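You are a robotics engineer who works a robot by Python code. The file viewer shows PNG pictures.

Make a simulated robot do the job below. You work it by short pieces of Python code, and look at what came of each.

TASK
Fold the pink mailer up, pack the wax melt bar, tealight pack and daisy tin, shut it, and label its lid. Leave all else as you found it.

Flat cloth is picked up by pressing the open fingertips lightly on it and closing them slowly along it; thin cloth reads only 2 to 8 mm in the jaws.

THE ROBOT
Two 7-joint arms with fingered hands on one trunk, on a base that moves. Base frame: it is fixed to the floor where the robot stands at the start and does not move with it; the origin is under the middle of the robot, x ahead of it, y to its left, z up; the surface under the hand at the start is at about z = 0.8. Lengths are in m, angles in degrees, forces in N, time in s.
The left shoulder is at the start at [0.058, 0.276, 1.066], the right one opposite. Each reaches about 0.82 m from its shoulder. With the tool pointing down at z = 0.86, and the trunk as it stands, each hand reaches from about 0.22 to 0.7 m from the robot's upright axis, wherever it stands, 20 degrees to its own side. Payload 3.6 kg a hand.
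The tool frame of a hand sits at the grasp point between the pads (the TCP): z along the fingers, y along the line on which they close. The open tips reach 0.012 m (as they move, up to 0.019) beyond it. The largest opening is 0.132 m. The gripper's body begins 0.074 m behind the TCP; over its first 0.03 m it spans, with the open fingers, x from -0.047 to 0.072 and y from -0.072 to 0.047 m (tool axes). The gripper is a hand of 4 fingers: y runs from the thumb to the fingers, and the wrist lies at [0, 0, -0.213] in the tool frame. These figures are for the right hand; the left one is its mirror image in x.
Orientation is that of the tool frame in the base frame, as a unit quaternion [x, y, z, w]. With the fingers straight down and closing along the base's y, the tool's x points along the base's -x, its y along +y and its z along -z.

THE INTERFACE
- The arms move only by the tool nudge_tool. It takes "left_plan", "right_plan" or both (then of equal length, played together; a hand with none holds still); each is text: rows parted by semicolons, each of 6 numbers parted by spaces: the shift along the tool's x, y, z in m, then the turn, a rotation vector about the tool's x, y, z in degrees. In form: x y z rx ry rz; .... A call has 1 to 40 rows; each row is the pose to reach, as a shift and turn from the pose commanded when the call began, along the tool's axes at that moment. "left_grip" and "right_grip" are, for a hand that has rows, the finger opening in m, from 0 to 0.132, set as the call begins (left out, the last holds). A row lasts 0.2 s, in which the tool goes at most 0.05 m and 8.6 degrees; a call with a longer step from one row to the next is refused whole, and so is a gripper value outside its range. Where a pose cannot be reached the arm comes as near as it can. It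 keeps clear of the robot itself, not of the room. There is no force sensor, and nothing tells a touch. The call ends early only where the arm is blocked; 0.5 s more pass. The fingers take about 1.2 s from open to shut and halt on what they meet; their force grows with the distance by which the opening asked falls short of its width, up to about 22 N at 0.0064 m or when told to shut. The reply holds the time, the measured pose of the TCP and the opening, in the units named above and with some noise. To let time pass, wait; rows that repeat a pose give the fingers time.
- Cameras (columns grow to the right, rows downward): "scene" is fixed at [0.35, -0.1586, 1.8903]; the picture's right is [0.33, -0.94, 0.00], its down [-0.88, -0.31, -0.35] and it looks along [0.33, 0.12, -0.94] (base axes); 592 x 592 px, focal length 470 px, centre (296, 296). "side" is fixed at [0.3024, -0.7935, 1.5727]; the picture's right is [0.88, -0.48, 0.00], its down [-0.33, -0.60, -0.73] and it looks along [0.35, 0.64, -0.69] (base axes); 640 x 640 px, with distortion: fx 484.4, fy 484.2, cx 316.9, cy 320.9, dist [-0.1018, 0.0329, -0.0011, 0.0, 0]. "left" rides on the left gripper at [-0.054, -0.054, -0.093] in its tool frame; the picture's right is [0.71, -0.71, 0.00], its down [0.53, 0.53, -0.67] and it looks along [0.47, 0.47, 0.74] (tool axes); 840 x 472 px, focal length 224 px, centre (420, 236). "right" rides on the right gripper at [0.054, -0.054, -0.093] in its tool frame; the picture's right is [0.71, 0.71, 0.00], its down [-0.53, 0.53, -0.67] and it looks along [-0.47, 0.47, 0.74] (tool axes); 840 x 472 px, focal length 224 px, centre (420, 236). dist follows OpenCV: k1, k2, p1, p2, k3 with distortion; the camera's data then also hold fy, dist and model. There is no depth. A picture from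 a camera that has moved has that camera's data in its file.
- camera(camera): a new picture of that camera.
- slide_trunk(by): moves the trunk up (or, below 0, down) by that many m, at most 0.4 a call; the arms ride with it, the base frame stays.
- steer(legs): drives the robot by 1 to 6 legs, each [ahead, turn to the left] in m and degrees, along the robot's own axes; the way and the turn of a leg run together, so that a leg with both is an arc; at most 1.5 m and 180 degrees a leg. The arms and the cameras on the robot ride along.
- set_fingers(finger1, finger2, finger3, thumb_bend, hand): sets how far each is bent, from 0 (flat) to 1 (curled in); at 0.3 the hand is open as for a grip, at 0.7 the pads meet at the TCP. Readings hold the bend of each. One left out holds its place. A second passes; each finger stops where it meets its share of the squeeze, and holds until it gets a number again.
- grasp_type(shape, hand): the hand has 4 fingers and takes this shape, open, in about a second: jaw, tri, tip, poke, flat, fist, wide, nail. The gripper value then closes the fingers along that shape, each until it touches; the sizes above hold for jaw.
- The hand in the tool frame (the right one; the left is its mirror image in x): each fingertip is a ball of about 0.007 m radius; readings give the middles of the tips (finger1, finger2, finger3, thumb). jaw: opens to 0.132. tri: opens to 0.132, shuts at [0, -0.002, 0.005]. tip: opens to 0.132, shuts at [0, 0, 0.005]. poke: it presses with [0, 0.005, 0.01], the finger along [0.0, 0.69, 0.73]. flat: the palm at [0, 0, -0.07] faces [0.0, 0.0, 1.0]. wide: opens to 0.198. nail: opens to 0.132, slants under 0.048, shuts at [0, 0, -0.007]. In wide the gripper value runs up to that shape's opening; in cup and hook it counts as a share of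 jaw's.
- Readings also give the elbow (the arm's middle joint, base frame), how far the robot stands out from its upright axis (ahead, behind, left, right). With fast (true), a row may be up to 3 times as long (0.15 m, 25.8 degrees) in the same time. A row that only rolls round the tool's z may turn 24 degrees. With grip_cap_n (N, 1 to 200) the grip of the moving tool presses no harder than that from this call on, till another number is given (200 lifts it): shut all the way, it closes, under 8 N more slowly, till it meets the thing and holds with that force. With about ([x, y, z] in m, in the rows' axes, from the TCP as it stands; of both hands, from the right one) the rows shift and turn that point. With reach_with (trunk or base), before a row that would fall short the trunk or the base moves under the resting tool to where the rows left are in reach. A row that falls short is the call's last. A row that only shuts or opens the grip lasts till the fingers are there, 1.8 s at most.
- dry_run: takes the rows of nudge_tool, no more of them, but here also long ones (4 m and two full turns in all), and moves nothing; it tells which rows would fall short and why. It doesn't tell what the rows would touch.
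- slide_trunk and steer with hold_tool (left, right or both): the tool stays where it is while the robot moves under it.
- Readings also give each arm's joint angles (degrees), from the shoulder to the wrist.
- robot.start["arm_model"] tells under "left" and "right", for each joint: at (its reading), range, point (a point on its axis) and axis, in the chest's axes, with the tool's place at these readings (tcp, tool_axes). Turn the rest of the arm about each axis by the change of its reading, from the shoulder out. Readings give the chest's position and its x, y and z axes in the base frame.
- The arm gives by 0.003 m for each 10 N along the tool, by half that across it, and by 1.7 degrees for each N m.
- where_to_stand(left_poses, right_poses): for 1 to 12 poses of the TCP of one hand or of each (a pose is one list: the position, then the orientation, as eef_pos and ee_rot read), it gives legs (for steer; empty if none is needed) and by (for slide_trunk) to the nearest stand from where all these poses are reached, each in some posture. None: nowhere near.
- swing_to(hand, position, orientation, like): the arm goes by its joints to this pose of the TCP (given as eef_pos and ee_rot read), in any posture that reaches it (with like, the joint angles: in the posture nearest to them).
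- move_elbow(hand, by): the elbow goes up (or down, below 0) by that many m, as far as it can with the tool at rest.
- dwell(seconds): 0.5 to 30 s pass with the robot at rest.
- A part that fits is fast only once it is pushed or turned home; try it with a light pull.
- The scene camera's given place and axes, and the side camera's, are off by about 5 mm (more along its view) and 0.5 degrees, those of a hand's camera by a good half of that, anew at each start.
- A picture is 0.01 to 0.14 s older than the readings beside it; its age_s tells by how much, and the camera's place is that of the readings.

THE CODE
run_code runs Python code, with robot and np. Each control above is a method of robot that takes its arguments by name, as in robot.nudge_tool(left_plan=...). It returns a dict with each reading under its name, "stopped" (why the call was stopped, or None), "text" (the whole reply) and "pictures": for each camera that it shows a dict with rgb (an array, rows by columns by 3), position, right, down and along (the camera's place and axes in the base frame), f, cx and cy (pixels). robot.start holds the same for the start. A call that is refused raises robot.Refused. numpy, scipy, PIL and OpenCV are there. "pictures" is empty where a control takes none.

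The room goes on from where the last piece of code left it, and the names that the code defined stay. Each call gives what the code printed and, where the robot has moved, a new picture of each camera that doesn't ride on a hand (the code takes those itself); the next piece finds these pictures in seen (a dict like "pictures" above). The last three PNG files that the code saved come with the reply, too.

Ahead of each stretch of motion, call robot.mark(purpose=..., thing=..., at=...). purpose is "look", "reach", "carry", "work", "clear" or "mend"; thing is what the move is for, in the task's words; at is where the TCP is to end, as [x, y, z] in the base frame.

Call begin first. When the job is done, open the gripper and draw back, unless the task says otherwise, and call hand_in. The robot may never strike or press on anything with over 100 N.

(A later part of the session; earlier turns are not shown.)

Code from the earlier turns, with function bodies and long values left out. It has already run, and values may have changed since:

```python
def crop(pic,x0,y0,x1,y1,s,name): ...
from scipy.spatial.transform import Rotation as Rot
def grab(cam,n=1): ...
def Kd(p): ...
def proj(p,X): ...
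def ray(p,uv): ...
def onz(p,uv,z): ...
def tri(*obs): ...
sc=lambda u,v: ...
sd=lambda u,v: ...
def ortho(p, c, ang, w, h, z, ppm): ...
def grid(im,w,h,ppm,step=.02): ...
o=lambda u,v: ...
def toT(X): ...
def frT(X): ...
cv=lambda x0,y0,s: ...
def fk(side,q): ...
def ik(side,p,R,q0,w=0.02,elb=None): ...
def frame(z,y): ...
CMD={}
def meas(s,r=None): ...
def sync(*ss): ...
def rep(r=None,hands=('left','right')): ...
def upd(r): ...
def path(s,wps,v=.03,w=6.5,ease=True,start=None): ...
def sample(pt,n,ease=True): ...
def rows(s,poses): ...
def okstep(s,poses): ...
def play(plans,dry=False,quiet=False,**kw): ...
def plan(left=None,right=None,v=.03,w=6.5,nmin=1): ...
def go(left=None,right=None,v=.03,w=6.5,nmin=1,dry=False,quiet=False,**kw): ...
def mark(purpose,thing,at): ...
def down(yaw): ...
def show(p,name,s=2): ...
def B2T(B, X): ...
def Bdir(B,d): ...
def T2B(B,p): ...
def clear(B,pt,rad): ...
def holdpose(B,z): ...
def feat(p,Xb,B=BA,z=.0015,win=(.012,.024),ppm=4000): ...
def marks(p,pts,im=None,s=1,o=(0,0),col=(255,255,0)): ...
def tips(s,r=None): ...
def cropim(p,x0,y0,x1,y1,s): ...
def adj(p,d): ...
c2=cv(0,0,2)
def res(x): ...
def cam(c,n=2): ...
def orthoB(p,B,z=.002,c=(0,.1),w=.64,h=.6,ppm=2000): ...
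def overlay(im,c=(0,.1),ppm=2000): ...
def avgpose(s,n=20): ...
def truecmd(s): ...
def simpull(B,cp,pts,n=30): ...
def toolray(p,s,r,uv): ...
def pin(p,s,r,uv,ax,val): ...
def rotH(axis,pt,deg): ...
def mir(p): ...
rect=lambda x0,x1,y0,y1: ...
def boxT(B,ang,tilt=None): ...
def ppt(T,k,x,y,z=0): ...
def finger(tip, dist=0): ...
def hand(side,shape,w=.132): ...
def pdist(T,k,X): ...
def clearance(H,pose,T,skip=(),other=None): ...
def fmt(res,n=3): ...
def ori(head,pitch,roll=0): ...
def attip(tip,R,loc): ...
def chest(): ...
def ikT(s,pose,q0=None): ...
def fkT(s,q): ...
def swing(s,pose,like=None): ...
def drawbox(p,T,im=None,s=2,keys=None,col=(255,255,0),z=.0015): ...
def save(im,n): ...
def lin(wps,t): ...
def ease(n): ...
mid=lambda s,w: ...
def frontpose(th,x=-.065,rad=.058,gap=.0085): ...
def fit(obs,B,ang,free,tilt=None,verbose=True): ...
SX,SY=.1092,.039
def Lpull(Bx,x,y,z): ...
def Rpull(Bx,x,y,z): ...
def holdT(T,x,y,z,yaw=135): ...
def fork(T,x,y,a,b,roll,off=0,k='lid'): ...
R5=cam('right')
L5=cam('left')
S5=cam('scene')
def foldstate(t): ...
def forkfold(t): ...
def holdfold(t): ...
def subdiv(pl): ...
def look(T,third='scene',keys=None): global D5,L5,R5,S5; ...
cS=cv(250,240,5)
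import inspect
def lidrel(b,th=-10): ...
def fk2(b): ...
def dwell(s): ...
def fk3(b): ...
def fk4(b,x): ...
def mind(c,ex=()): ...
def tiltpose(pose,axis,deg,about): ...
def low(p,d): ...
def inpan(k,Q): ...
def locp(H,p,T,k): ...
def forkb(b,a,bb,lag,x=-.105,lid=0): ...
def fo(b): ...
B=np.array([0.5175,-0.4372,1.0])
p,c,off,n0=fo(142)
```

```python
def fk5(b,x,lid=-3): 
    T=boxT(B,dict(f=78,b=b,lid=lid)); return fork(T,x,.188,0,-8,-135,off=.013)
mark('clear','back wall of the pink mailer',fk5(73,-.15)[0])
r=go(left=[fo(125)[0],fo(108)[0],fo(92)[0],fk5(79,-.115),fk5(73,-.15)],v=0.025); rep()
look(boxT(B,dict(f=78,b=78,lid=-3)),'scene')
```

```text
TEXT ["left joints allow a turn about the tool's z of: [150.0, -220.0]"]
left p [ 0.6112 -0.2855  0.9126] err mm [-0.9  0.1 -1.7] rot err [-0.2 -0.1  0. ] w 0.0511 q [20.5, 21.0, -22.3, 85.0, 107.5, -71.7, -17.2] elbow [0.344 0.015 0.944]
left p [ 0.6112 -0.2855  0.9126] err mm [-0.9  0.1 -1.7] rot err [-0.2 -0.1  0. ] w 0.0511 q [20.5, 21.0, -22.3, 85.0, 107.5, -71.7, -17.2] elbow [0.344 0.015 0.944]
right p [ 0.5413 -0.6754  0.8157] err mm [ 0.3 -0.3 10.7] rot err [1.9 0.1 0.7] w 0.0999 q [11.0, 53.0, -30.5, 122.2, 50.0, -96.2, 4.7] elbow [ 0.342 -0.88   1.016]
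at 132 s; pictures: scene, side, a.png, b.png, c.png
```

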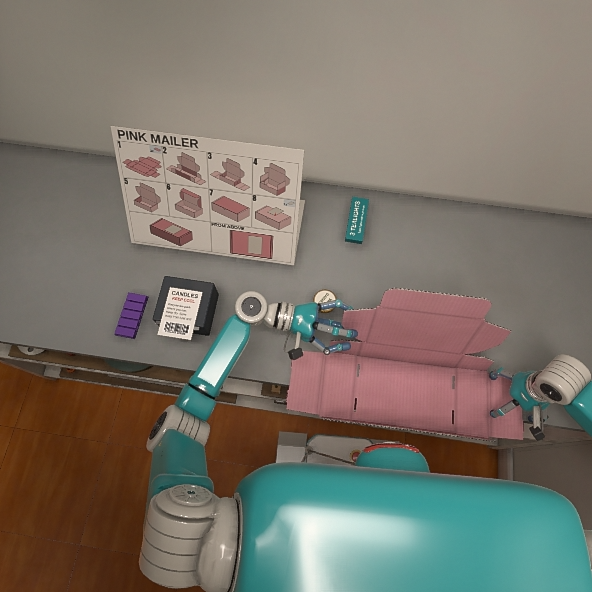

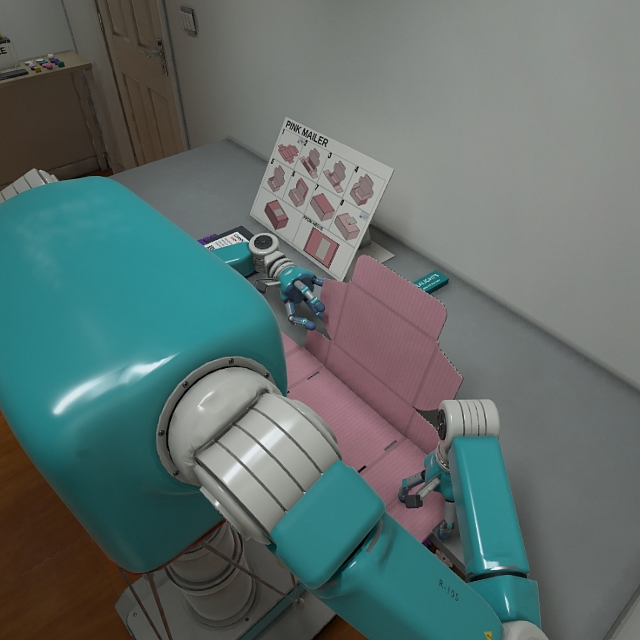

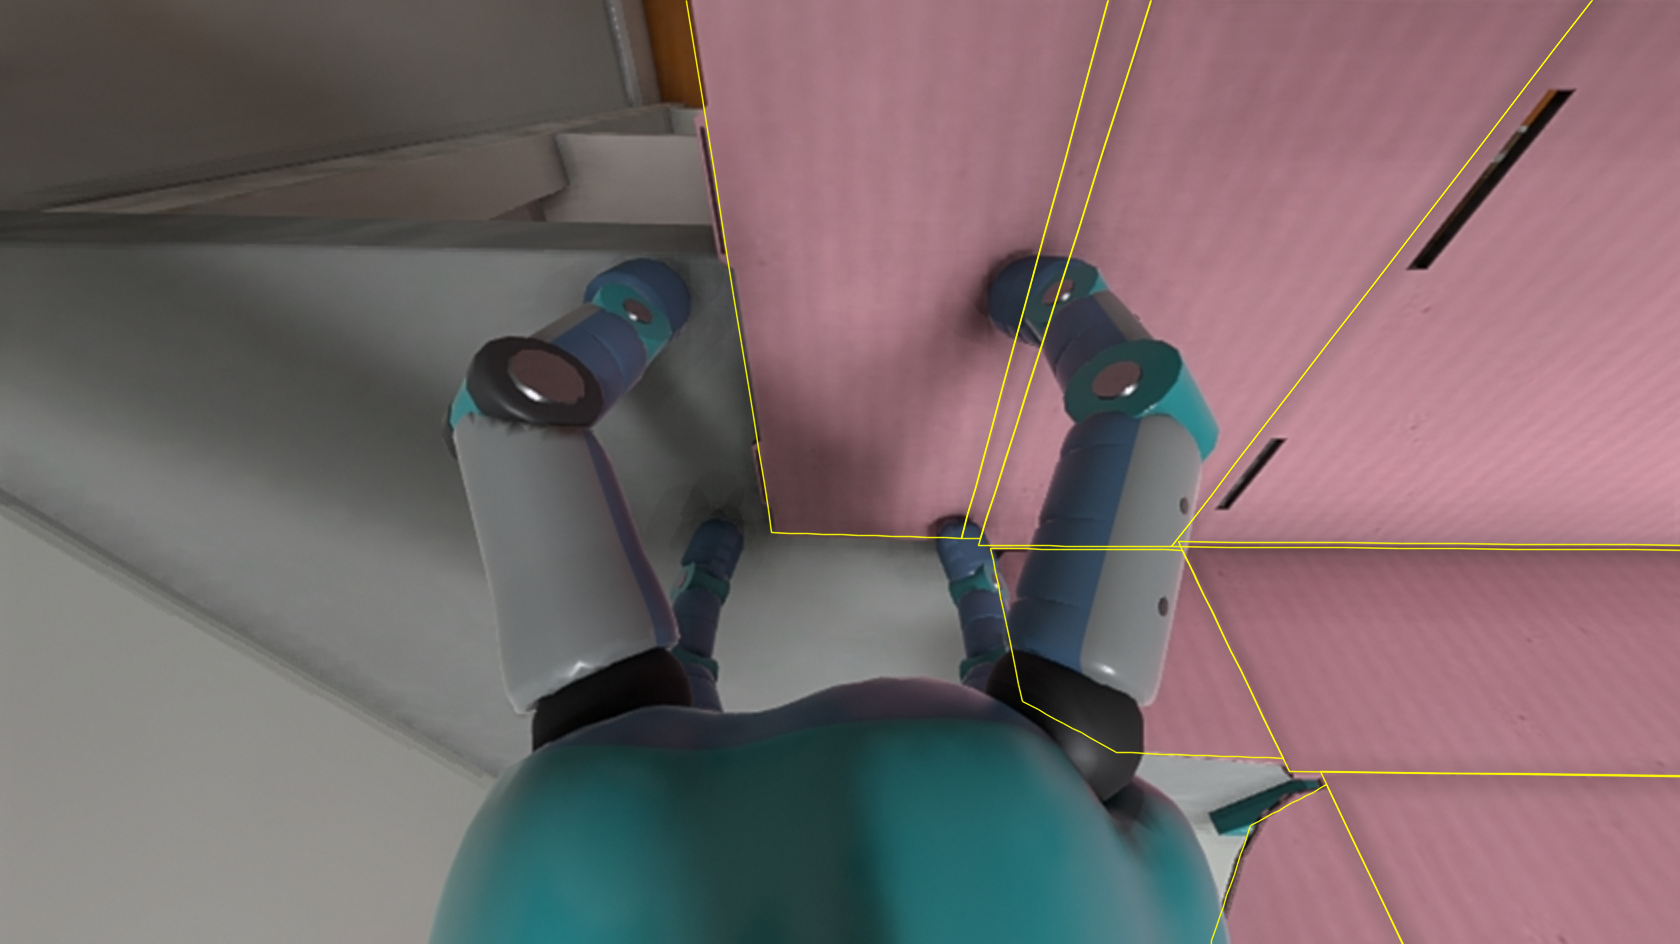

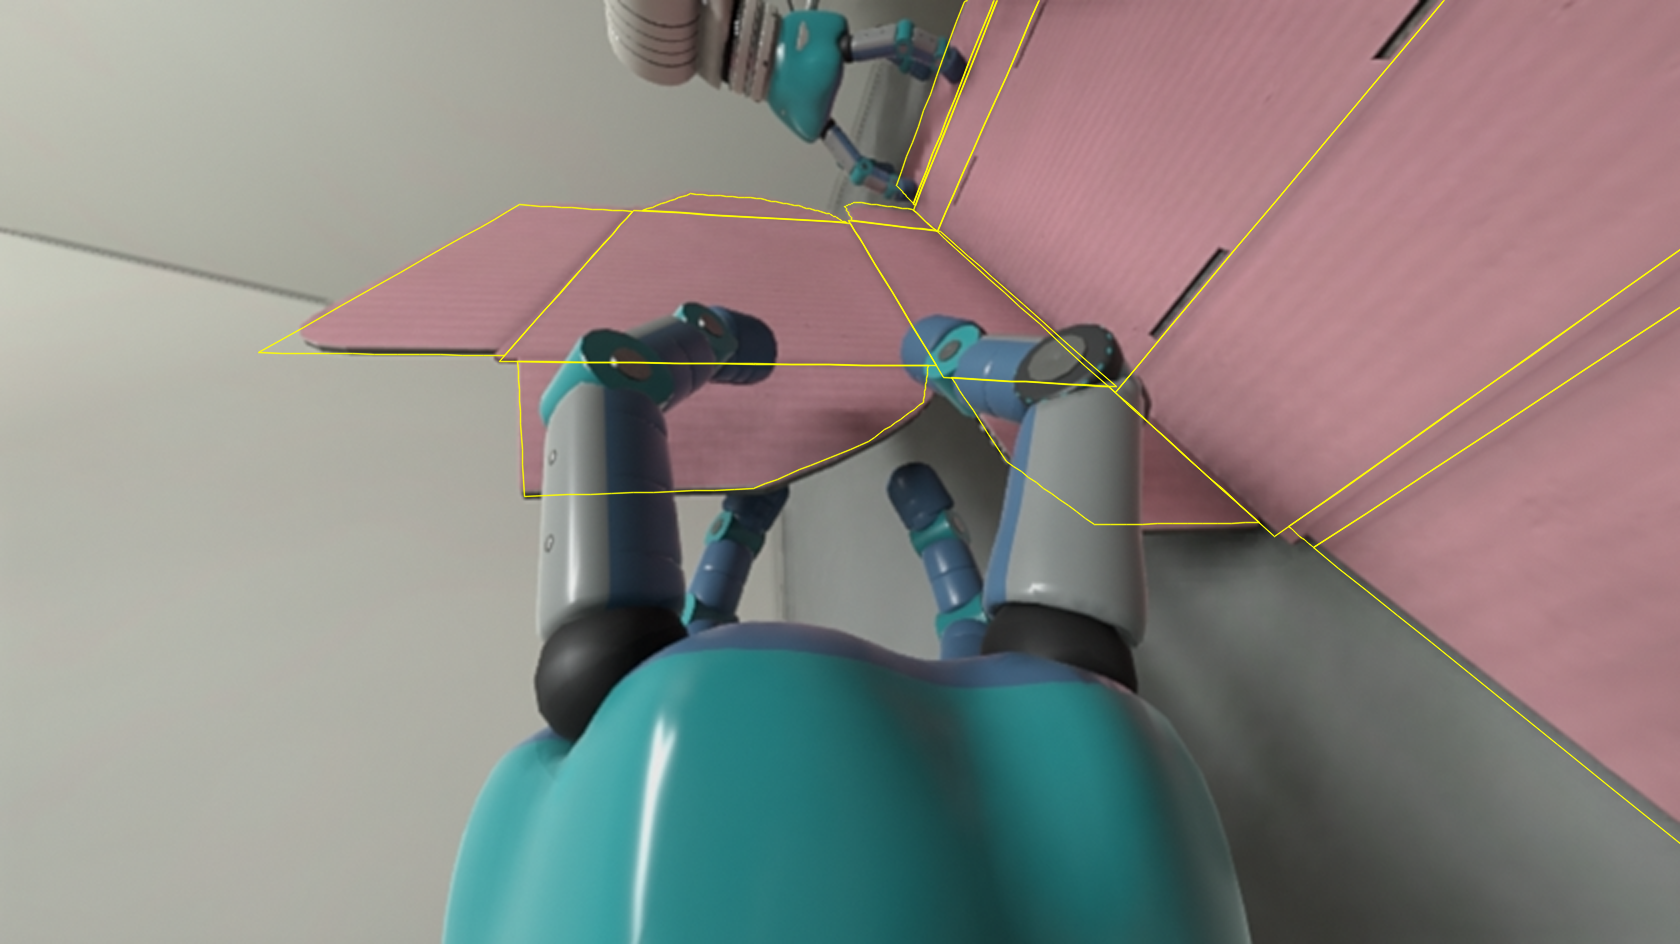

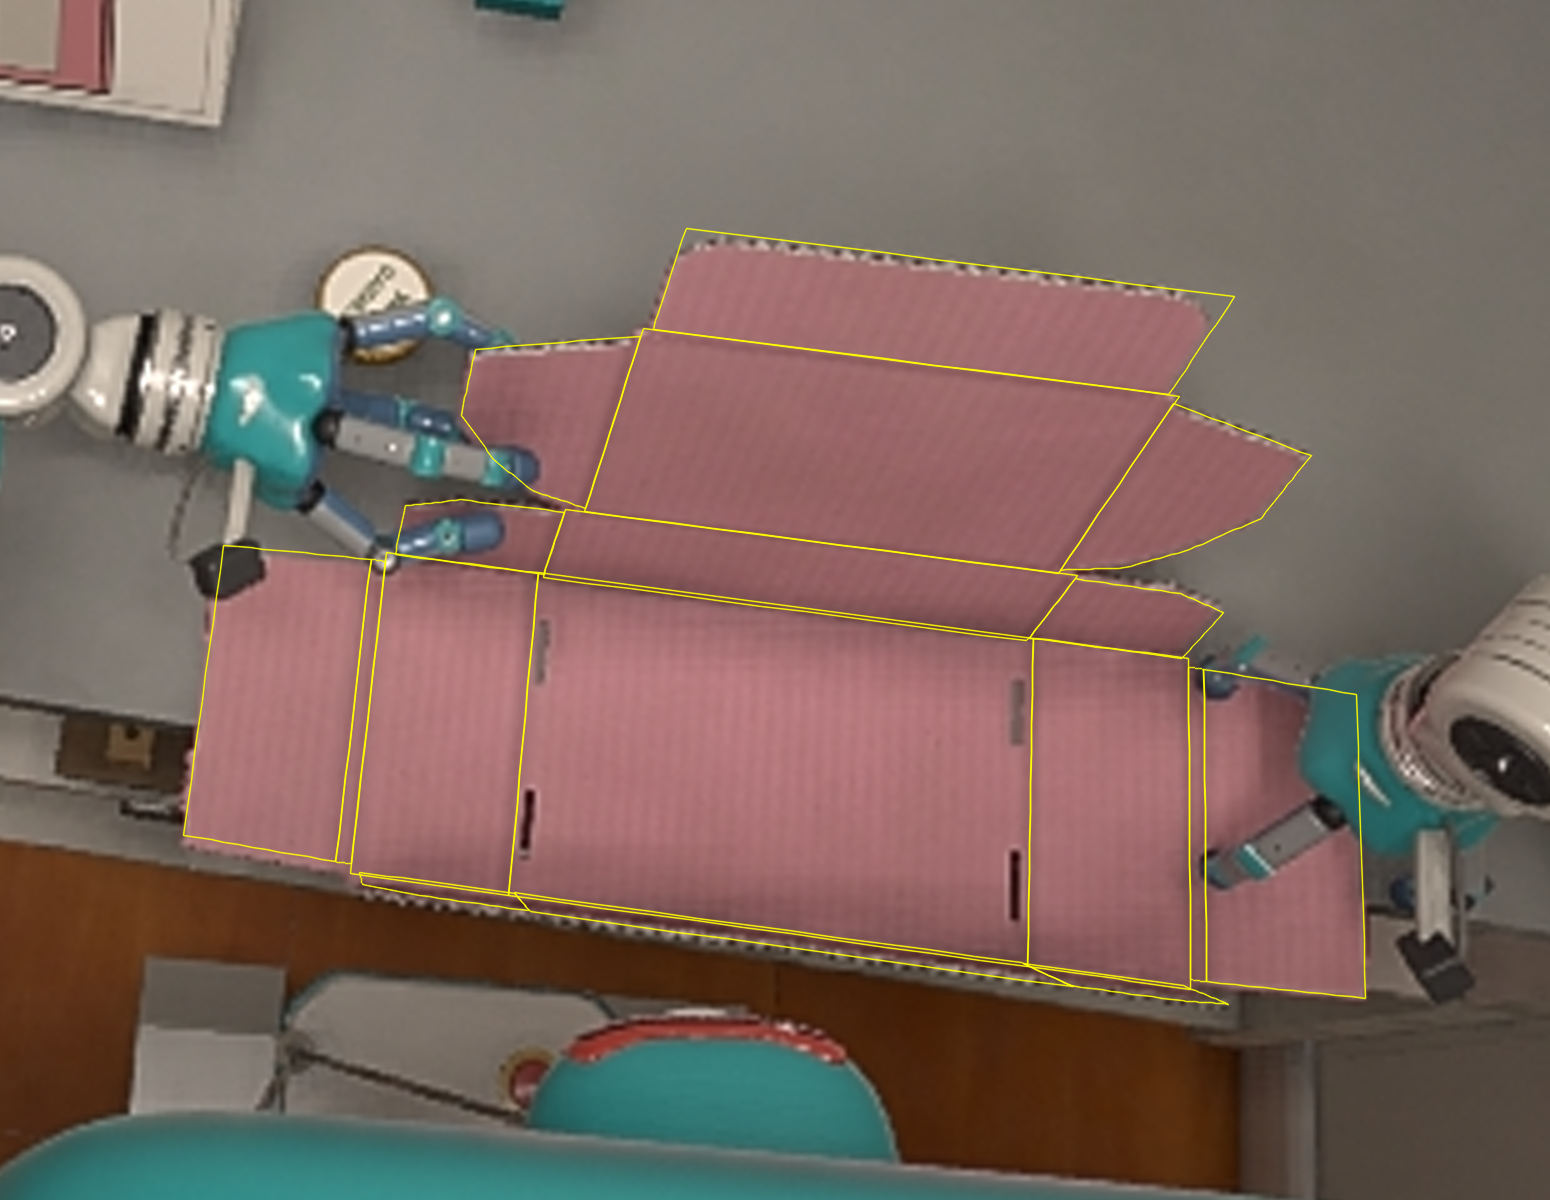

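```python
L8,R8,S8=L5,R5,S5
obs=[(L8,'wL',(-0.166488,0.260633),c2(523,495)),(L8,'lid',(-0.104055,0.2898675),c2(496,358)),(L8,'wL',(-0.166488,0.210092),c2(756,491)),
     (L8,'oL',(-0.186308,0.0739286),c2(1293,541)),(L8,'base',(-SX,0.039),c2(1189,292)),
     (R8,'iR',(0.262615,0.067388),c2(773,533)),(R8,'base',(SX,-0.039),c2(1490,179)),(R8,'base',(SX,0.039),c2(1251,474)),(R8,'b',(0.1124785,0.144686),c2(1291,777)),
     (S8,'iL',(-0.262615,-0.067388),cS(182,843)),(S8,'iL',(-0.262615,0.067388),cS(224,554)),(S8,'iR',(0.262615,-0.067388),cS(1363,998)),
     (S8,'base',(-SX,-0.039),cS(527,822)),(S8,'base',(-SX,0.039),cS(542,652)),(S8,'base',(SX,-0.039),cS(1014,885)),(S8,'base',(SX,0.039),cS(1017,712)),
     (S8,'wL',(-0.166488,0.260633),cS(474,354)),(S8,'wR',(0.166488,0.260633),cS(1309,458)),
     (S8,'f',[(-0.11,-0.1447),(0.11,-0.1447)],cS(760,940)),(S8,'f',[(-0.11,-0.1447),(0.11,-0.1447)],cS(1000,975))]
B,ANG=fit(obs,B,dict(f=78,b=77,lid=-2),['u','v','h','b','lid','f'])
print(B,ANG)
T=boxT(B,ANG); T0=boxT(B,{})
def camdir(s,R):
    c=np.array([-.054,-.054,0]) if s=='left' else np.array([.054,-.054,0]); return (T0['base'][:3,:3].T@(R@c)).round(3)
for y in (0,45,90,135,180,225,270): 
    p=holdT(T0,-.16,0,.05,y); print(y,camdir('left',p[1]),(T0['base'][:3,:3].T@p[1][:,1]).round(2), np.degrees(Rot.from_matrix(p[1]@CMD['left'][1].T).magnitude()).round(0), ikT('left',p)[0].round(0))
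print(T0['base'], holdT(T0,0,0,0)[0])
```

```text
{'u': np.float64(516.0), 'v': np.float64(-436.8), 'h': np.float64(1.3), 'b': np.float64(76.1), 'lid': np.float64(0.3), 'f': np.float64(80.6)} res [-0.2 -0.4  0.  -0.6 -0.1 -0.4 -0.4 -1.9 -0.9  0.3  0.3 -1.1 -1.   0.4 -1.1 -0.4 -0.5 -1.1 -0.1 -0.6 -1.6 -1.3  0.4 -0.2  0.1  0.2 -0.3  0.1  0.   0.5 -0.2
  0.4 -0.9 -0.3 -0.4 -1.1 -0.6  0.6]
[ 0.516  -0.4368  1.3247] {'f': np.float64(80.60637031435206), 'b': np.float64(76.11239394843248), 'lid': np.float64(0.30889693497674037)}
0 [-0.054 -0.054  0.   ] [ 1. -0.  0.] 100.0 [  46.   24.  -64.  114.   52. -103.   -7.]
45 [-0.    -0.076  0.   ] [0.71 0.71 0.  ] 84.0 [  39.   20.  -57.  113.   46. -109.   32.]
90 [ 0.054 -0.054  0.   ] [0. 1. 0.] 86.0 [  34.   16.  -52.  113.   40. -114.   72.]
135 [ 0.076 -0.     0.   ] [-0.71  0.71  0.  ] 106.0 [  34.   16.  -52.  113.   40. -114.  117.]
180 [0.054 0.054 0.   ] [-1.  0.  0.] 134.0 [  34.   16.  -52.  113.   40. -114.  162.]
225 [0.    0.076 0.   ] [-0.71 -0.71  0.  ] 167.0 [ -2. -22. -27. 114. 156. 114. -33.]
270 [-0.054  0.054  0.   ] [-0. -1.  0.] 159.0 [ 57.  28. -75. 114.  60. -92. -89.]
[[ 0.0231  0.9997  0.      0.516 ]
 [-0.9997  0.0231  0.     -0.4368]
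 [ 0.      0.      1.      0.8   ]
 [ 0.      0.      0.      1.    ]] [ 0.516  -0.4368  0.8   ]
at 132 s; pictures: none, as the robot has not moved
```

```python
_HC={}
def HH(s,w):
    k=(s,round(w,3))
    if k not in _HC:
        nm,P,rr=hand(s,'jaw',round(w,3)); _HC[k]=(np.array(nm),np.array(P),np.array(rr))
    return _HC[k]
def vp(x,y,z,yaw,tilt=0,tiltY=0):
    # vertical hand, tilt>0: wrist toward +X ; tiltY>0: wrist toward +Y
    T0=boxT(B,{}); p=holdT(T0,x,y,z,yaw)
    if tilt: p=tiltpose(p,T0['base'][:3,1],tilt,p[0])
    if tiltY: p=tiltpose(p,T0['base'][:3,0],-tiltY,p[0])
    return p
def pand(H,pose,T,k):
    nm,P,rr=H; W=P@pose[1].T+pose[0]
    d=pdist(T,k,W)-rr
    i=np.argmin(d); return d[i],nm[i],W[i]
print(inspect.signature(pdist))
print(pand(HH('left',.132),vp(-.18,.041,.048,-10),T,'eBL'), [x for x in clearance(HH('left',.132),vp(-.18,.041,.048,-10),T) if x[2]=='eBL'])
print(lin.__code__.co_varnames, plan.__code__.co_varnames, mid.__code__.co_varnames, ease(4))
```

```text
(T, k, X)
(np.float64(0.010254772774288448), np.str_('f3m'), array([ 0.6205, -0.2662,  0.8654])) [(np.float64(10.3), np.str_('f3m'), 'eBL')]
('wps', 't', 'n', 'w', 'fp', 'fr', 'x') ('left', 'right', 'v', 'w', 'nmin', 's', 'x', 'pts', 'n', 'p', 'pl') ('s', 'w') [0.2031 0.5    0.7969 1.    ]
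at 132 s; pictures: none, as the robot has not moved
```

```python
def interp(a,b,t):
    dR=Rot.from_matrix(b[1]@a[1].T).as_rotvec()
    return (a[0]*(1-t)+b[0]*t, Rot.from_rotvec(dR*t).as_matrix()@a[1])
def dense(wps,step=0.004,ws=None):
    out=[]
    for i in range(len(wps)-1):
        a,b=wps[i],wps[i+1]
        n=max(1,int(np.ceil(max(np.linalg.norm(b[0]-a[0])/step,Rot.from_matrix(b[1]@a[1].T).magnitude()*0.1/step, 0 if ws is None else abs(ws[i+1]-ws[i])/2/step))))
        for j in range(1,n+1): out.append((i+j/n,interp(a,b,j/n),None if ws is None else ws[i]+(ws[i+1]-ws[i])*j/n))
    return out
def simflap(s,wps,ws,ang,keys,every=3,other=None,amax=175):
    ang=dict(ang); rest={k:ang.get(k,0) for k in keys}; ang.update(rest)
    for n,(t,p,w) in enumerate(dense(wps,0.003,ws)):
        H=HH(s,round(w/0.002)*0.002); info=[]
        for k in keys:
            a=ang[k]
            while pand(H,p,boxT(B,dict(ang,**{k:a})),k)[0]<0 and a<amax: a+=1
            while a>rest[k] and pand(H,p,boxT(B,dict(ang,**{k:a-1})),k)[0]>0: a-=1
            ang[k]=a; Tk=boxT(B,ang); d,nm,W=pand(H,p,Tk,k); q=np.linalg.inv(Tk[k])@np.r_[W,1]
            info.append('%s %4.0f %s d%3.0f (%.0f,%.0f,%.0f)'%(k,a,nm,d*1e3,*(q[:3]*1e3)))
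        if n%every==0 or abs(t-round(t))<1e-9:
            c=[x for x in clearance(H,p,boxT(B,ang)) if x[2] not in keys][:2]
            print('%.2f w%.3f'%(t,w),' | '.join(info),' || ',' '.join('%s/%s:%.0f'%(x[1],x[2],x[0]) for x in c))
    return ang
ANG=dict(f=80,b=76,lid=0,eBL=-5,eBR=-5,eFL=0,eFR=0)
EB=vp(-.182,.043,.048,-10,-4)
EC=vp(-.178,-.012,.046,-21,-4)
EC2=vp(-.170,-.030,.046,-20,-4)
ED=vp(-.156,-.030,.046,-8,-4)
ED2=vp(-.152,-.002,.046,0,-4)
EE=vp(-.140,.002,.046,0,-4)
EF=vp(-.080,.002,.046,0,-4)
_=simflap('left',[EB,EC,EC2,ED,ED2,EE,EF],[.132]*5+[.066,.066],ANG,['eBL','eFL'])
```

```text
0.05 w0.132 eBL   -5 f3m d  5 (-171,139,-13) | eFL    0 f1tip d 42 (-195,-106,50)  ||  f3p/wL:15 thtip/iL:28
0.21 w0.132 eBL    0 f3m d  1 (-168,142,-7) | eFL    0 f1tip d 34 (-196,-107,42)  ||  f3p/wL:16 thtip/iL:28
0.37 w0.132 eBL   11 f3m d  0 (-164,140,-8) | eFL    0 f1tip d 27 (-198,-108,34)  ||  f3p/wL:18 thtip/iL:27
0.53 w0.132 eBL   23 f3m d  0 (-164,143,-7) | eFL    0 f1tip d 21 (-199,-109,26)  ||  f3p/wL:22 thtip/iL:27
0.68 w0.132 eBL   34 f3m d  0 (-164,140,-8) | eFL    0 f1tip d 16 (-201,-110,18)  ||  thtip/iL:27 f3p/wL:28
0.84 w0.132 eBL   44 f3m d  1 (-166,138,-9) | eFL    0 f1tip d 13 (-202,-111,10)  ||  thtip/iL:26 thtip/table:30
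1.00 w0.132 eBL   52 f3m d  0 (-170,136,-8) | eFL    0 f1m d 13 (-204,-128,8)  ||  thtip/iL:26 thtip/table:29
1.43 w0.132 eBL   59 f3m d  1 (-173,134,-9) | eFL    0 f1m d  8 (-200,-129,0)  ||  thtip/iL:26 f2tip/f:27
1.86 w0.132 eBL   64 f3m d  0 (-177,132,-8) | eFL    0 f1m d  7 (-196,-131,-7)  ||  f2tip/f:20 thtip/iL:26
2.00 w0.132 eBL   66 f3m d  1 (-178,131,-9) | eFL    0 f1m d  8 (-195,-131,-10)  ||  f2tip/f:18 thtip/iL:26
2.29 w0.132 eBL   66 f3m d  1 (-177,131,-9) | eFL    0 f1m d  5 (-187,-132,-11)  ||  f2tip/f:22 thtip/iL:26
2.71 w0.132 eBL   65 f3m d  0 (-176,131,-8) | eFL    0 f1m d  4 (-175,-138,-11)  ||  thtip/iL:26 f2tip/f:28
3.00 w0.132 eBL   65 f3m d  1 (-175,131,-9) | eFL    0 f1m d  3 (-167,-144,-10)  ||  thtip/iL:26 thtip/table:29
3.10 w0.132 eBL   63 f3m d  0 (-173,132,-8) | eFL    0 f1m d  1 (-166,-143,-7)  ||  thtip/iL:26 thtip/table:29
3.40 w0.132 eBL   58 f3m d  1 (-170,139,-8) | eFL   11 f1m d  1 (-161,-142,-8)  ||  thtip/iL:26 thtip/table:29
3.70 w0.132 eBL   51 f3m d  0 (-165,141,-8) | eFL   22 f1m d  0 (-157,-141,-8)  ||  thtip/iL:26 thtip/table:29
4.00 w0.132 eBL   44 f3m d  1 (-161,143,-8) | eFL   35 f1m d  1 (-157,-145,-8)  ||  thtip/iL:26 f3p/wL:28
4.27 w0.114 eBL   47 f3m d  0 (-159,143,-8) | eFL   41 f1m d  0 (-154,-139,-8)  ||  f3p/wL:25 thtip/iL:26
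4.55 w0.096 eBL   56 f3m d  1 (-158,124,-9) | eFL   53 f1m d  0 (-156,-126,-8)  ||  f3p/wL:25 thtip/iL:27
4.82 w0.078 eBL   64 f3m d  1 (-161,122,-9) | eFL   63 f1m d  0 (-161,-124,-8)  ||  f3p/wL:26 thtip/oL:28
5.00 w0.066 eBL   68 f3m d  0 (-164,121,-8) | eFL   69 f1m d  1 (-165,-123,-9)  ||  thtip/oL:28 f3p/wL:28
5.05 w0.066 eBL   71 f3m d  0 (-163,121,-8) | eFL   72 f1m d  1 (-163,-123,-9)  ||  f3p/wL:28 thtip/oL:28
5.19 w0.066 eBL   81 f3m d  0 (-159,121,-8) | eFL   81 f1m d  0 (-160,-123,-8)  ||  f3p/wL:26 thtip/oL:28
5.33 w0.066 eBL   92 f3tip d  0 (-153,105,-7) | eFL   92 f1tip d  0 (-154,-107,-7)  ||  f1p/f:25 f3p/wL:25
5.48 w0.066 eBL  105 f3tip d  1 (-152,105,-8) | eFL  104 f1tip d  0 (-154,-107,-7)  ||  f1p/f:24 f3p/wL:25
5.62 w0.066 eBL  117 f3m d  1 (-148,143,-8) | eFL  117 f1m d  1 (-148,-144,-8)  ||  f1p/f:24 f3p/lid:25
5.76 w0.066 eBL  128 f3m d  0 (-151,143,-8) | eFL  128 f1m d  0 (-150,-144,-8)  ||  f1p/f:24 f3p/lid:25
5.90 w0.066 eBL  137 f3m d  1 (-155,143,-8) | eFL  137 f1m d  0 (-155,-144,-8)  ||  f1p/f:24 f3p/lid:25
6.00 w0.066 eBL  142 f3m d  1 (-159,143,-9) | eFL  142 f1m d  1 (-158,-144,-8)  ||  f1p/f:24 f3p/lid:25
at 132 s; pictures: none, as the robot has not moved
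```

```python
EC=vp(-.176,-.006,.046,-24,-4)
EC2=vp(-.167,-.027,.046,-26,-4)
ED=vp(-.151,-.028,.046,-11,-4)
EF=vp(-.082,.002,.046,0,-4)
_=simflap('left',[EB,EC,EC2,ED,ED2],[.132]*5,ANG,['eBL','eFL'],every=4)
def chk(s,wps,ws,T,every=4,other=None,n=3):
    for i,(t,p,w) in enumerate(dense(wps,0.005,ws)):
        if i%every==0 or abs(t-round(t))<1e-9:
            c=clearance(HH(s,round(w/0.002)*0.002),p,T,other=other)[:n]
            print('%.2f w%.3f'%(t,w),' '.join('%s/%s:%.0f'%(x[1],x[2],x[0]) for x in c))
T=boxT(B,ANG)
c0=CMD['left']; T0=boxT(B,{})
A1=(c0[0]+T0['base'][:3,:3]@[-.045,-.012,0],c0[1])
A3=vp(-.205,.043,.062,-8,-14)
A2=(T0['base'][:3,:3]@[-.232,.055,.095]+T0['base'][:3,3],interp(A1,A3,.45)[1])
chk('left',[c0,A1,A2,A3,EB],[.05,.09,.132,.132,.132],T)
q=None
for p in [A1,A2,A3,EB,EC,EC2,ED,ED2,EE,EF]:
    q,e,el=ikT('left',p,q); print(q.round(0),round(e,4),el.round(3))
```

```text
0.06 w0.132 eBL   -5 f3m d  5 (-171,139,-13) | eFL    0 f1tip d 42 (-195,-106,50)  ||  f3p/wL:14 thtip/iL:28
0.29 w0.132 eBL    5 f3m d  1 (-164,142,-8) | eFL    0 f1tip d 33 (-198,-107,40)  ||  f3p/wL:15 thtip/iL:28
0.53 w0.132 eBL   22 f3m d  0 (-160,144,-8) | eFL    0 f1tip d 25 (-200,-109,29)  ||  f3p/wL:18 thtip/iL:27
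0.76 w0.132 eBL   39 f3m d  0 (-159,140,-8) | eFL    0 f1tip d 19 (-203,-110,19)  ||  f3p/wL:26 thtip/iL:27
1.00 w0.132 eBL   54 f3m d  1 (-162,137,-9) | eFL    0 f1tip d 16 (-205,-111,9)  ||  thtip/iL:26 thtip/table:29
1.50 w0.132 eBL   65 f3m d  1 (-167,134,-9) | eFL    0 f1m d 10 (-202,-128,5)  ||  f2tip/f:25 thtip/iL:26
2.00 w0.132 eBL   74 f3m d  0 (-169,121,-8) | eFL    0 f1m d  8 (-198,-130,-4)  ||  f2tip/f:14 thtip/iL:26
2.44 w0.132 eBL   73 f3m d  0 (-166,121,-8) | eFL    0 f1m d  0 (-184,-131,-8)  ||  f2tip/f:21 thtip/iL:26
2.89 w0.132 eBL   72 f3m d  0 (-170,132,-8) | eFL    0 f1m d  1 (-169,-137,-8)  ||  thtip/iL:26 f2tip/f:29
3.00 w0.132 eBL   72 f3m d  1 (-169,132,-9) | eFL    0 f1m d  1 (-165,-143,-7)  ||  thtip/iL:26 thtip/table:29
3.33 w0.132 eBL   64 f3m d  0 (-166,139,-8) | eFL   11 f1m d  1 (-161,-142,-8)  ||  thtip/iL:26 thtip/table:29
3.78 w0.132 eBL   51 f3m d  0 (-162,142,-8) | eFL   26 f1m d  0 (-158,-146,-7)  ||  thtip/iL:26 thtip/table:29
4.00 w0.132 eBL   44 f3m d  1 (-161,143,-8) | eFL   35 f1m d  1 (-157,-145,-8)  ||  thtip/iL:26 f3p/wL:28
0.10 w0.054 f2m/wL:14 f3tip/eBL:17 f3tip/b:38
0.50 w0.070 f3tip/eBL:14 f2tip/wL:16 wrist/disp:44
0.90 w0.086 f3tip/eBL:16 f2tip/wL:20 wrist/disp:31
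1.00 w0.090 f3tip/eBL:17 f2tip/wL:23 wrist/disp:28
1.20 w0.098 f2tip/wL:19 f3tip/eBL:21 wrist/disp:39
1.47 w0.110 f2tip/wL:13 f3tip/eBL:32 f3tip/table:50
1.73 w0.121 f2tip/wL:10 f3tip/eBL:43 f3tip/table:47
2.00 w0.132 f2tip/wL:14 thtip/iL:40 thtip/table:42
2.21 w0.132 f2tip/wL:18 thtip/iL:36 thtip/table:36
2.42 w0.132 f2tip/wL:27 thtip/iL:33 thtip/table:33
2.63 w0.132 thtip/table:31 thtip/iL:31 f3tip/eBL:33
2.84 w0.132 f3tip/eBL:24 thtip/iL:31 thtip/table:31
3.00 w0.132 f3tip/eBL:18 thtip/iL:31 thtip/table:33
3.17 w0.132 f3tip/eBL:16 thtip/iL:30 thtip/table:32
3.83 w0.132 f3m/eBL:10 f3p/wL:18 thtip/iL:28
4.00 w0.132 f3m/eBL:8 f3p/wL:14 thtip/iL:28
[ 18.  25. -19.  87. 111. -75. -18.] 0.0007 [0.325 0.041 0.946]
[ 25.  37. -27.  98.  95. -85. -30.] 0.0024 [0.353 0.089 0.989]
[ 37.  35. -49. 115.  58. -92. -32.] 0.0073 [0.408 0.065 1.013]
[ 43.  27. -56. 109.  53. -99. -28.] 0.0026 [0.438 0.022 1.015]
[ 42.  29. -62. 118.  52. -99. -33.] 0.0014 [0.431 0.029 1.011]
[  41.   27.  -64.  120.   50. -100.  -31.] 0.0008 [0.428 0.023 1.005]
[  39.   23.  -62.  119.   48. -104.  -18.] 0.0023 [0.422 0.003 0.99 ]
[  39.   22.  -58.  114.   47. -104.  -12.] 0.0009 [ 0.423 -0.003  0.989]
[  40.   20.  -58.  112.   47. -104.  -12.] 0.0005 [ 0.428 -0.014  0.989]
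[  43.   10.  -61.  103.   45. -104.  -10.] 0.0021 [ 0.441 -0.068  0.991]
at 132 s; pictures: none, as the robot has not moved
```

```python
chk('left',[c0,A1],[.132,.132],T,every=3)
RH=holdT(T0,.06,.008,.005); RHa=holdT(T0,.06,.008,.024)
cr=CMD['right']
wr=[(cr[0]+[0,0,.022],cr[1]),holdT(T0,.15,.012,.034),RHa,RH]
chk('right',[wr[0],wr[1],wr[2]],[.1]*3,T,every=8)
mark('reach','left ears of the pink mailer',EB[0])
pl=plan(left=[A1,A2,A3,EB],right=wr,v=0.025,w=6.5)
print({k:len(v) for k,v in pl.items()})
for i in range(len(pl['right'])): print(i,T2B(B,pl['right'][i][0]) if False else (np.linalg.inv(T0['base'])@np.r_[pl['right'][i][0],1])[:3].round(3),(np.linalg.inv(T0['base'])@np.r_[pl['left'][i][0],1])[:3].round(3))
play(pl,dry=True)
```

```text
0.10 w0.132 f3m/eBL:26 f1m/wL:36 f3d/tin:41
0.40 w0.132 f3m/eBL:23 f2m/wL:38 f3tip/tin:41
0.70 w0.132 f3tip/eBL:21 f2d/wL:37 wrist/disp:37
1.00 w0.132 f3tip/eBL:21 wrist/disp:28 f2tip/wL:37
0.06 w0.100 f1tip/sR:11 f2tip/iR:11 f1tip/oR:12
0.50 w0.100 f2tip/oR:15 f3tip/iR:16 f2tip/eBR:18
0.94 w0.100 f2tip/base:18 f2tip/oR:18 f2tip/b:19
1.00 w0.100 f1tip/base:19 f3tip/sR:19 f2tip/b:19
1.37 w0.100 f1tip/base:15 f3tip/oR:15 f2tip/table:18
1.79 w0.100 f1tip/base:11 f3tip/oR:11 f2tip/table:14
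2.00 w0.100 f1tip/base:9 f2tip/table:12 thtip/oR:14
{'left': 19, 'right': 19}
0 [0.239 0.019 0.015] [-0.167  0.095  0.114]
1 [0.239 0.019 0.024] [-0.186  0.091  0.114]
2 [0.238 0.019 0.028] [-0.197  0.086  0.114]
3 [0.234 0.019 0.029] [-0.206  0.08   0.113]
4 [0.224 0.018 0.031] [-0.214  0.074  0.111]
5 [0.21  0.017 0.032] [-0.221  0.068  0.108]
6 [0.194 0.015 0.033] [-0.227  0.063  0.103]
7 [0.176 0.014 0.034] [-0.231  0.058  0.099]
8 [0.159 0.013 0.034] [-0.232  0.055  0.095]
9 [0.144 0.012 0.034] [-0.231  0.052  0.091]
10 [0.127 0.011 0.034] [-0.23   0.05   0.087]
11 [0.109 0.01  0.033] [-0.227  0.048  0.084]
12 [0.092 0.009 0.032] [-0.223  0.046  0.079]
13 [0.078 0.009 0.03 ] [-0.219  0.045  0.075]
14 [0.067 0.008 0.028] [-0.214  0.044  0.071]
15 [0.061 0.008 0.026] [-0.209  0.043  0.066]
16 [0.06  0.008 0.023] [-0.203  0.043  0.061]
17 [0.06  0.008 0.015] [-0.193  0.043  0.054]
18 [0.06  0.008 0.005] [-0.182  0.043  0.048]
dry: every row is in reach
left fingertips at the last pose, as now bent (base frame): [[0.561, -0.15, 0.842], [0.593, -0.181, 0.845], [0.623, -0.148, 0.843], [0.591, -0.117, 0.841]]
right fingertips at the last pose, as now bent (base frame): [[0.56, -0.361, 0.8], [0.639, -0.345, 0.8], [0.655, -0.423, 0.799], [0.577, -0.439, 0.799]]
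at 132 s; pictures: scene, side
```

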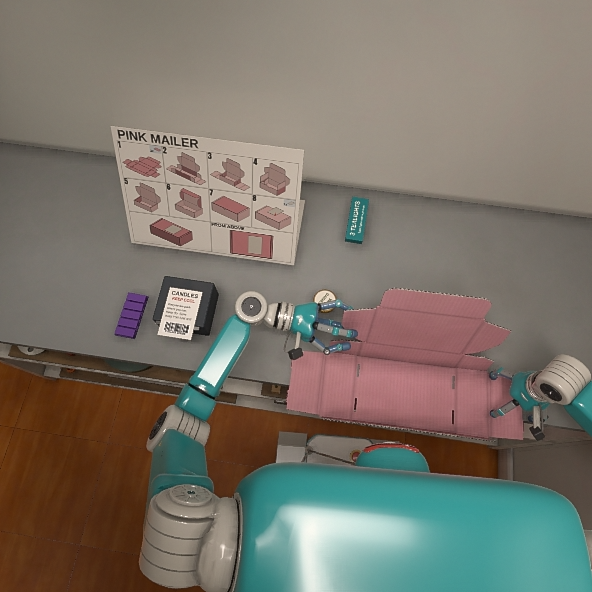

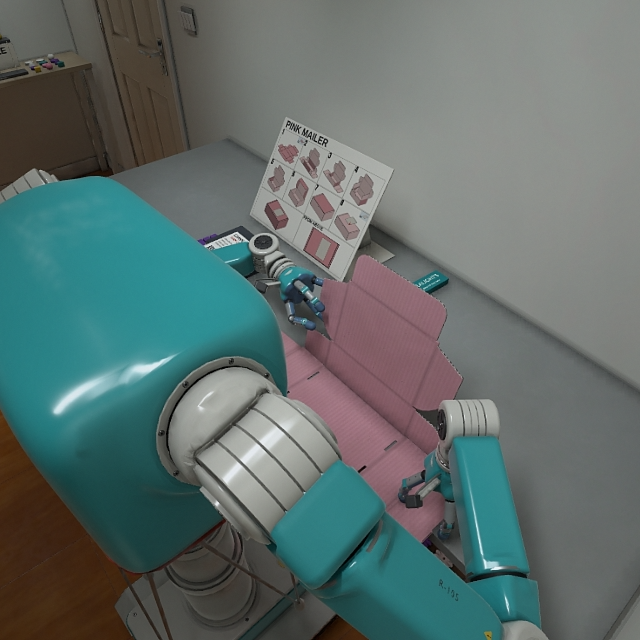

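```python
r=play(pl,left_grip=0.132); rep()
look(T,'scene')
```

```text
TEXT ["left joints allow a turn about the tool's z of: [160.0, -210.0]", "right joints allow a turn about the tool's z of: [160.0, -270.0]"]
left p [ 0.5557 -0.2566  0.8475] err mm [ 1.  -2.8 -0.5] rot err [ 0.1 -0.2 -0.1] w 0.1306 q [43.9, 27.9, -57.5, 109.6, 53.6, -98.1, -26.8] elbow [0.442 0.024 1.02 ]
right p [ 0.525  -0.4963  0.8137] err mm [-0.3  0.3  8.7] rot err [ 0.2 -0.2  0. ] w 0.0975 q [33.0, 34.2, -57.5, 118.8, 46.0, -100.7, 32.1] elbow [ 0.446 -0.774  0.992]
left p [ 0.5557 -0.2566  0.8475] err mm [ 1.  -2.8 -0.5] rot err [ 0.1 -0.2 -0.1] w 0.1306 q [43.9, 27.9, -57.5, 109.6, 53.6, -98.1, -26.8] elbow [0.442 0.024 1.02 ]
right p [ 0.525  -0.4963  0.8137] err mm [-0.3  0.3  8.7] rot err [ 0.2 -0.2  0. ] w 0.0975 q [33.0, 34.2, -57.5, 118.8, 46.0, -100.7, 32.1] elbow [ 0.446 -0.774  0.992]
at 137 s; pictures: scene, side, a.png, b.png, c.png
```

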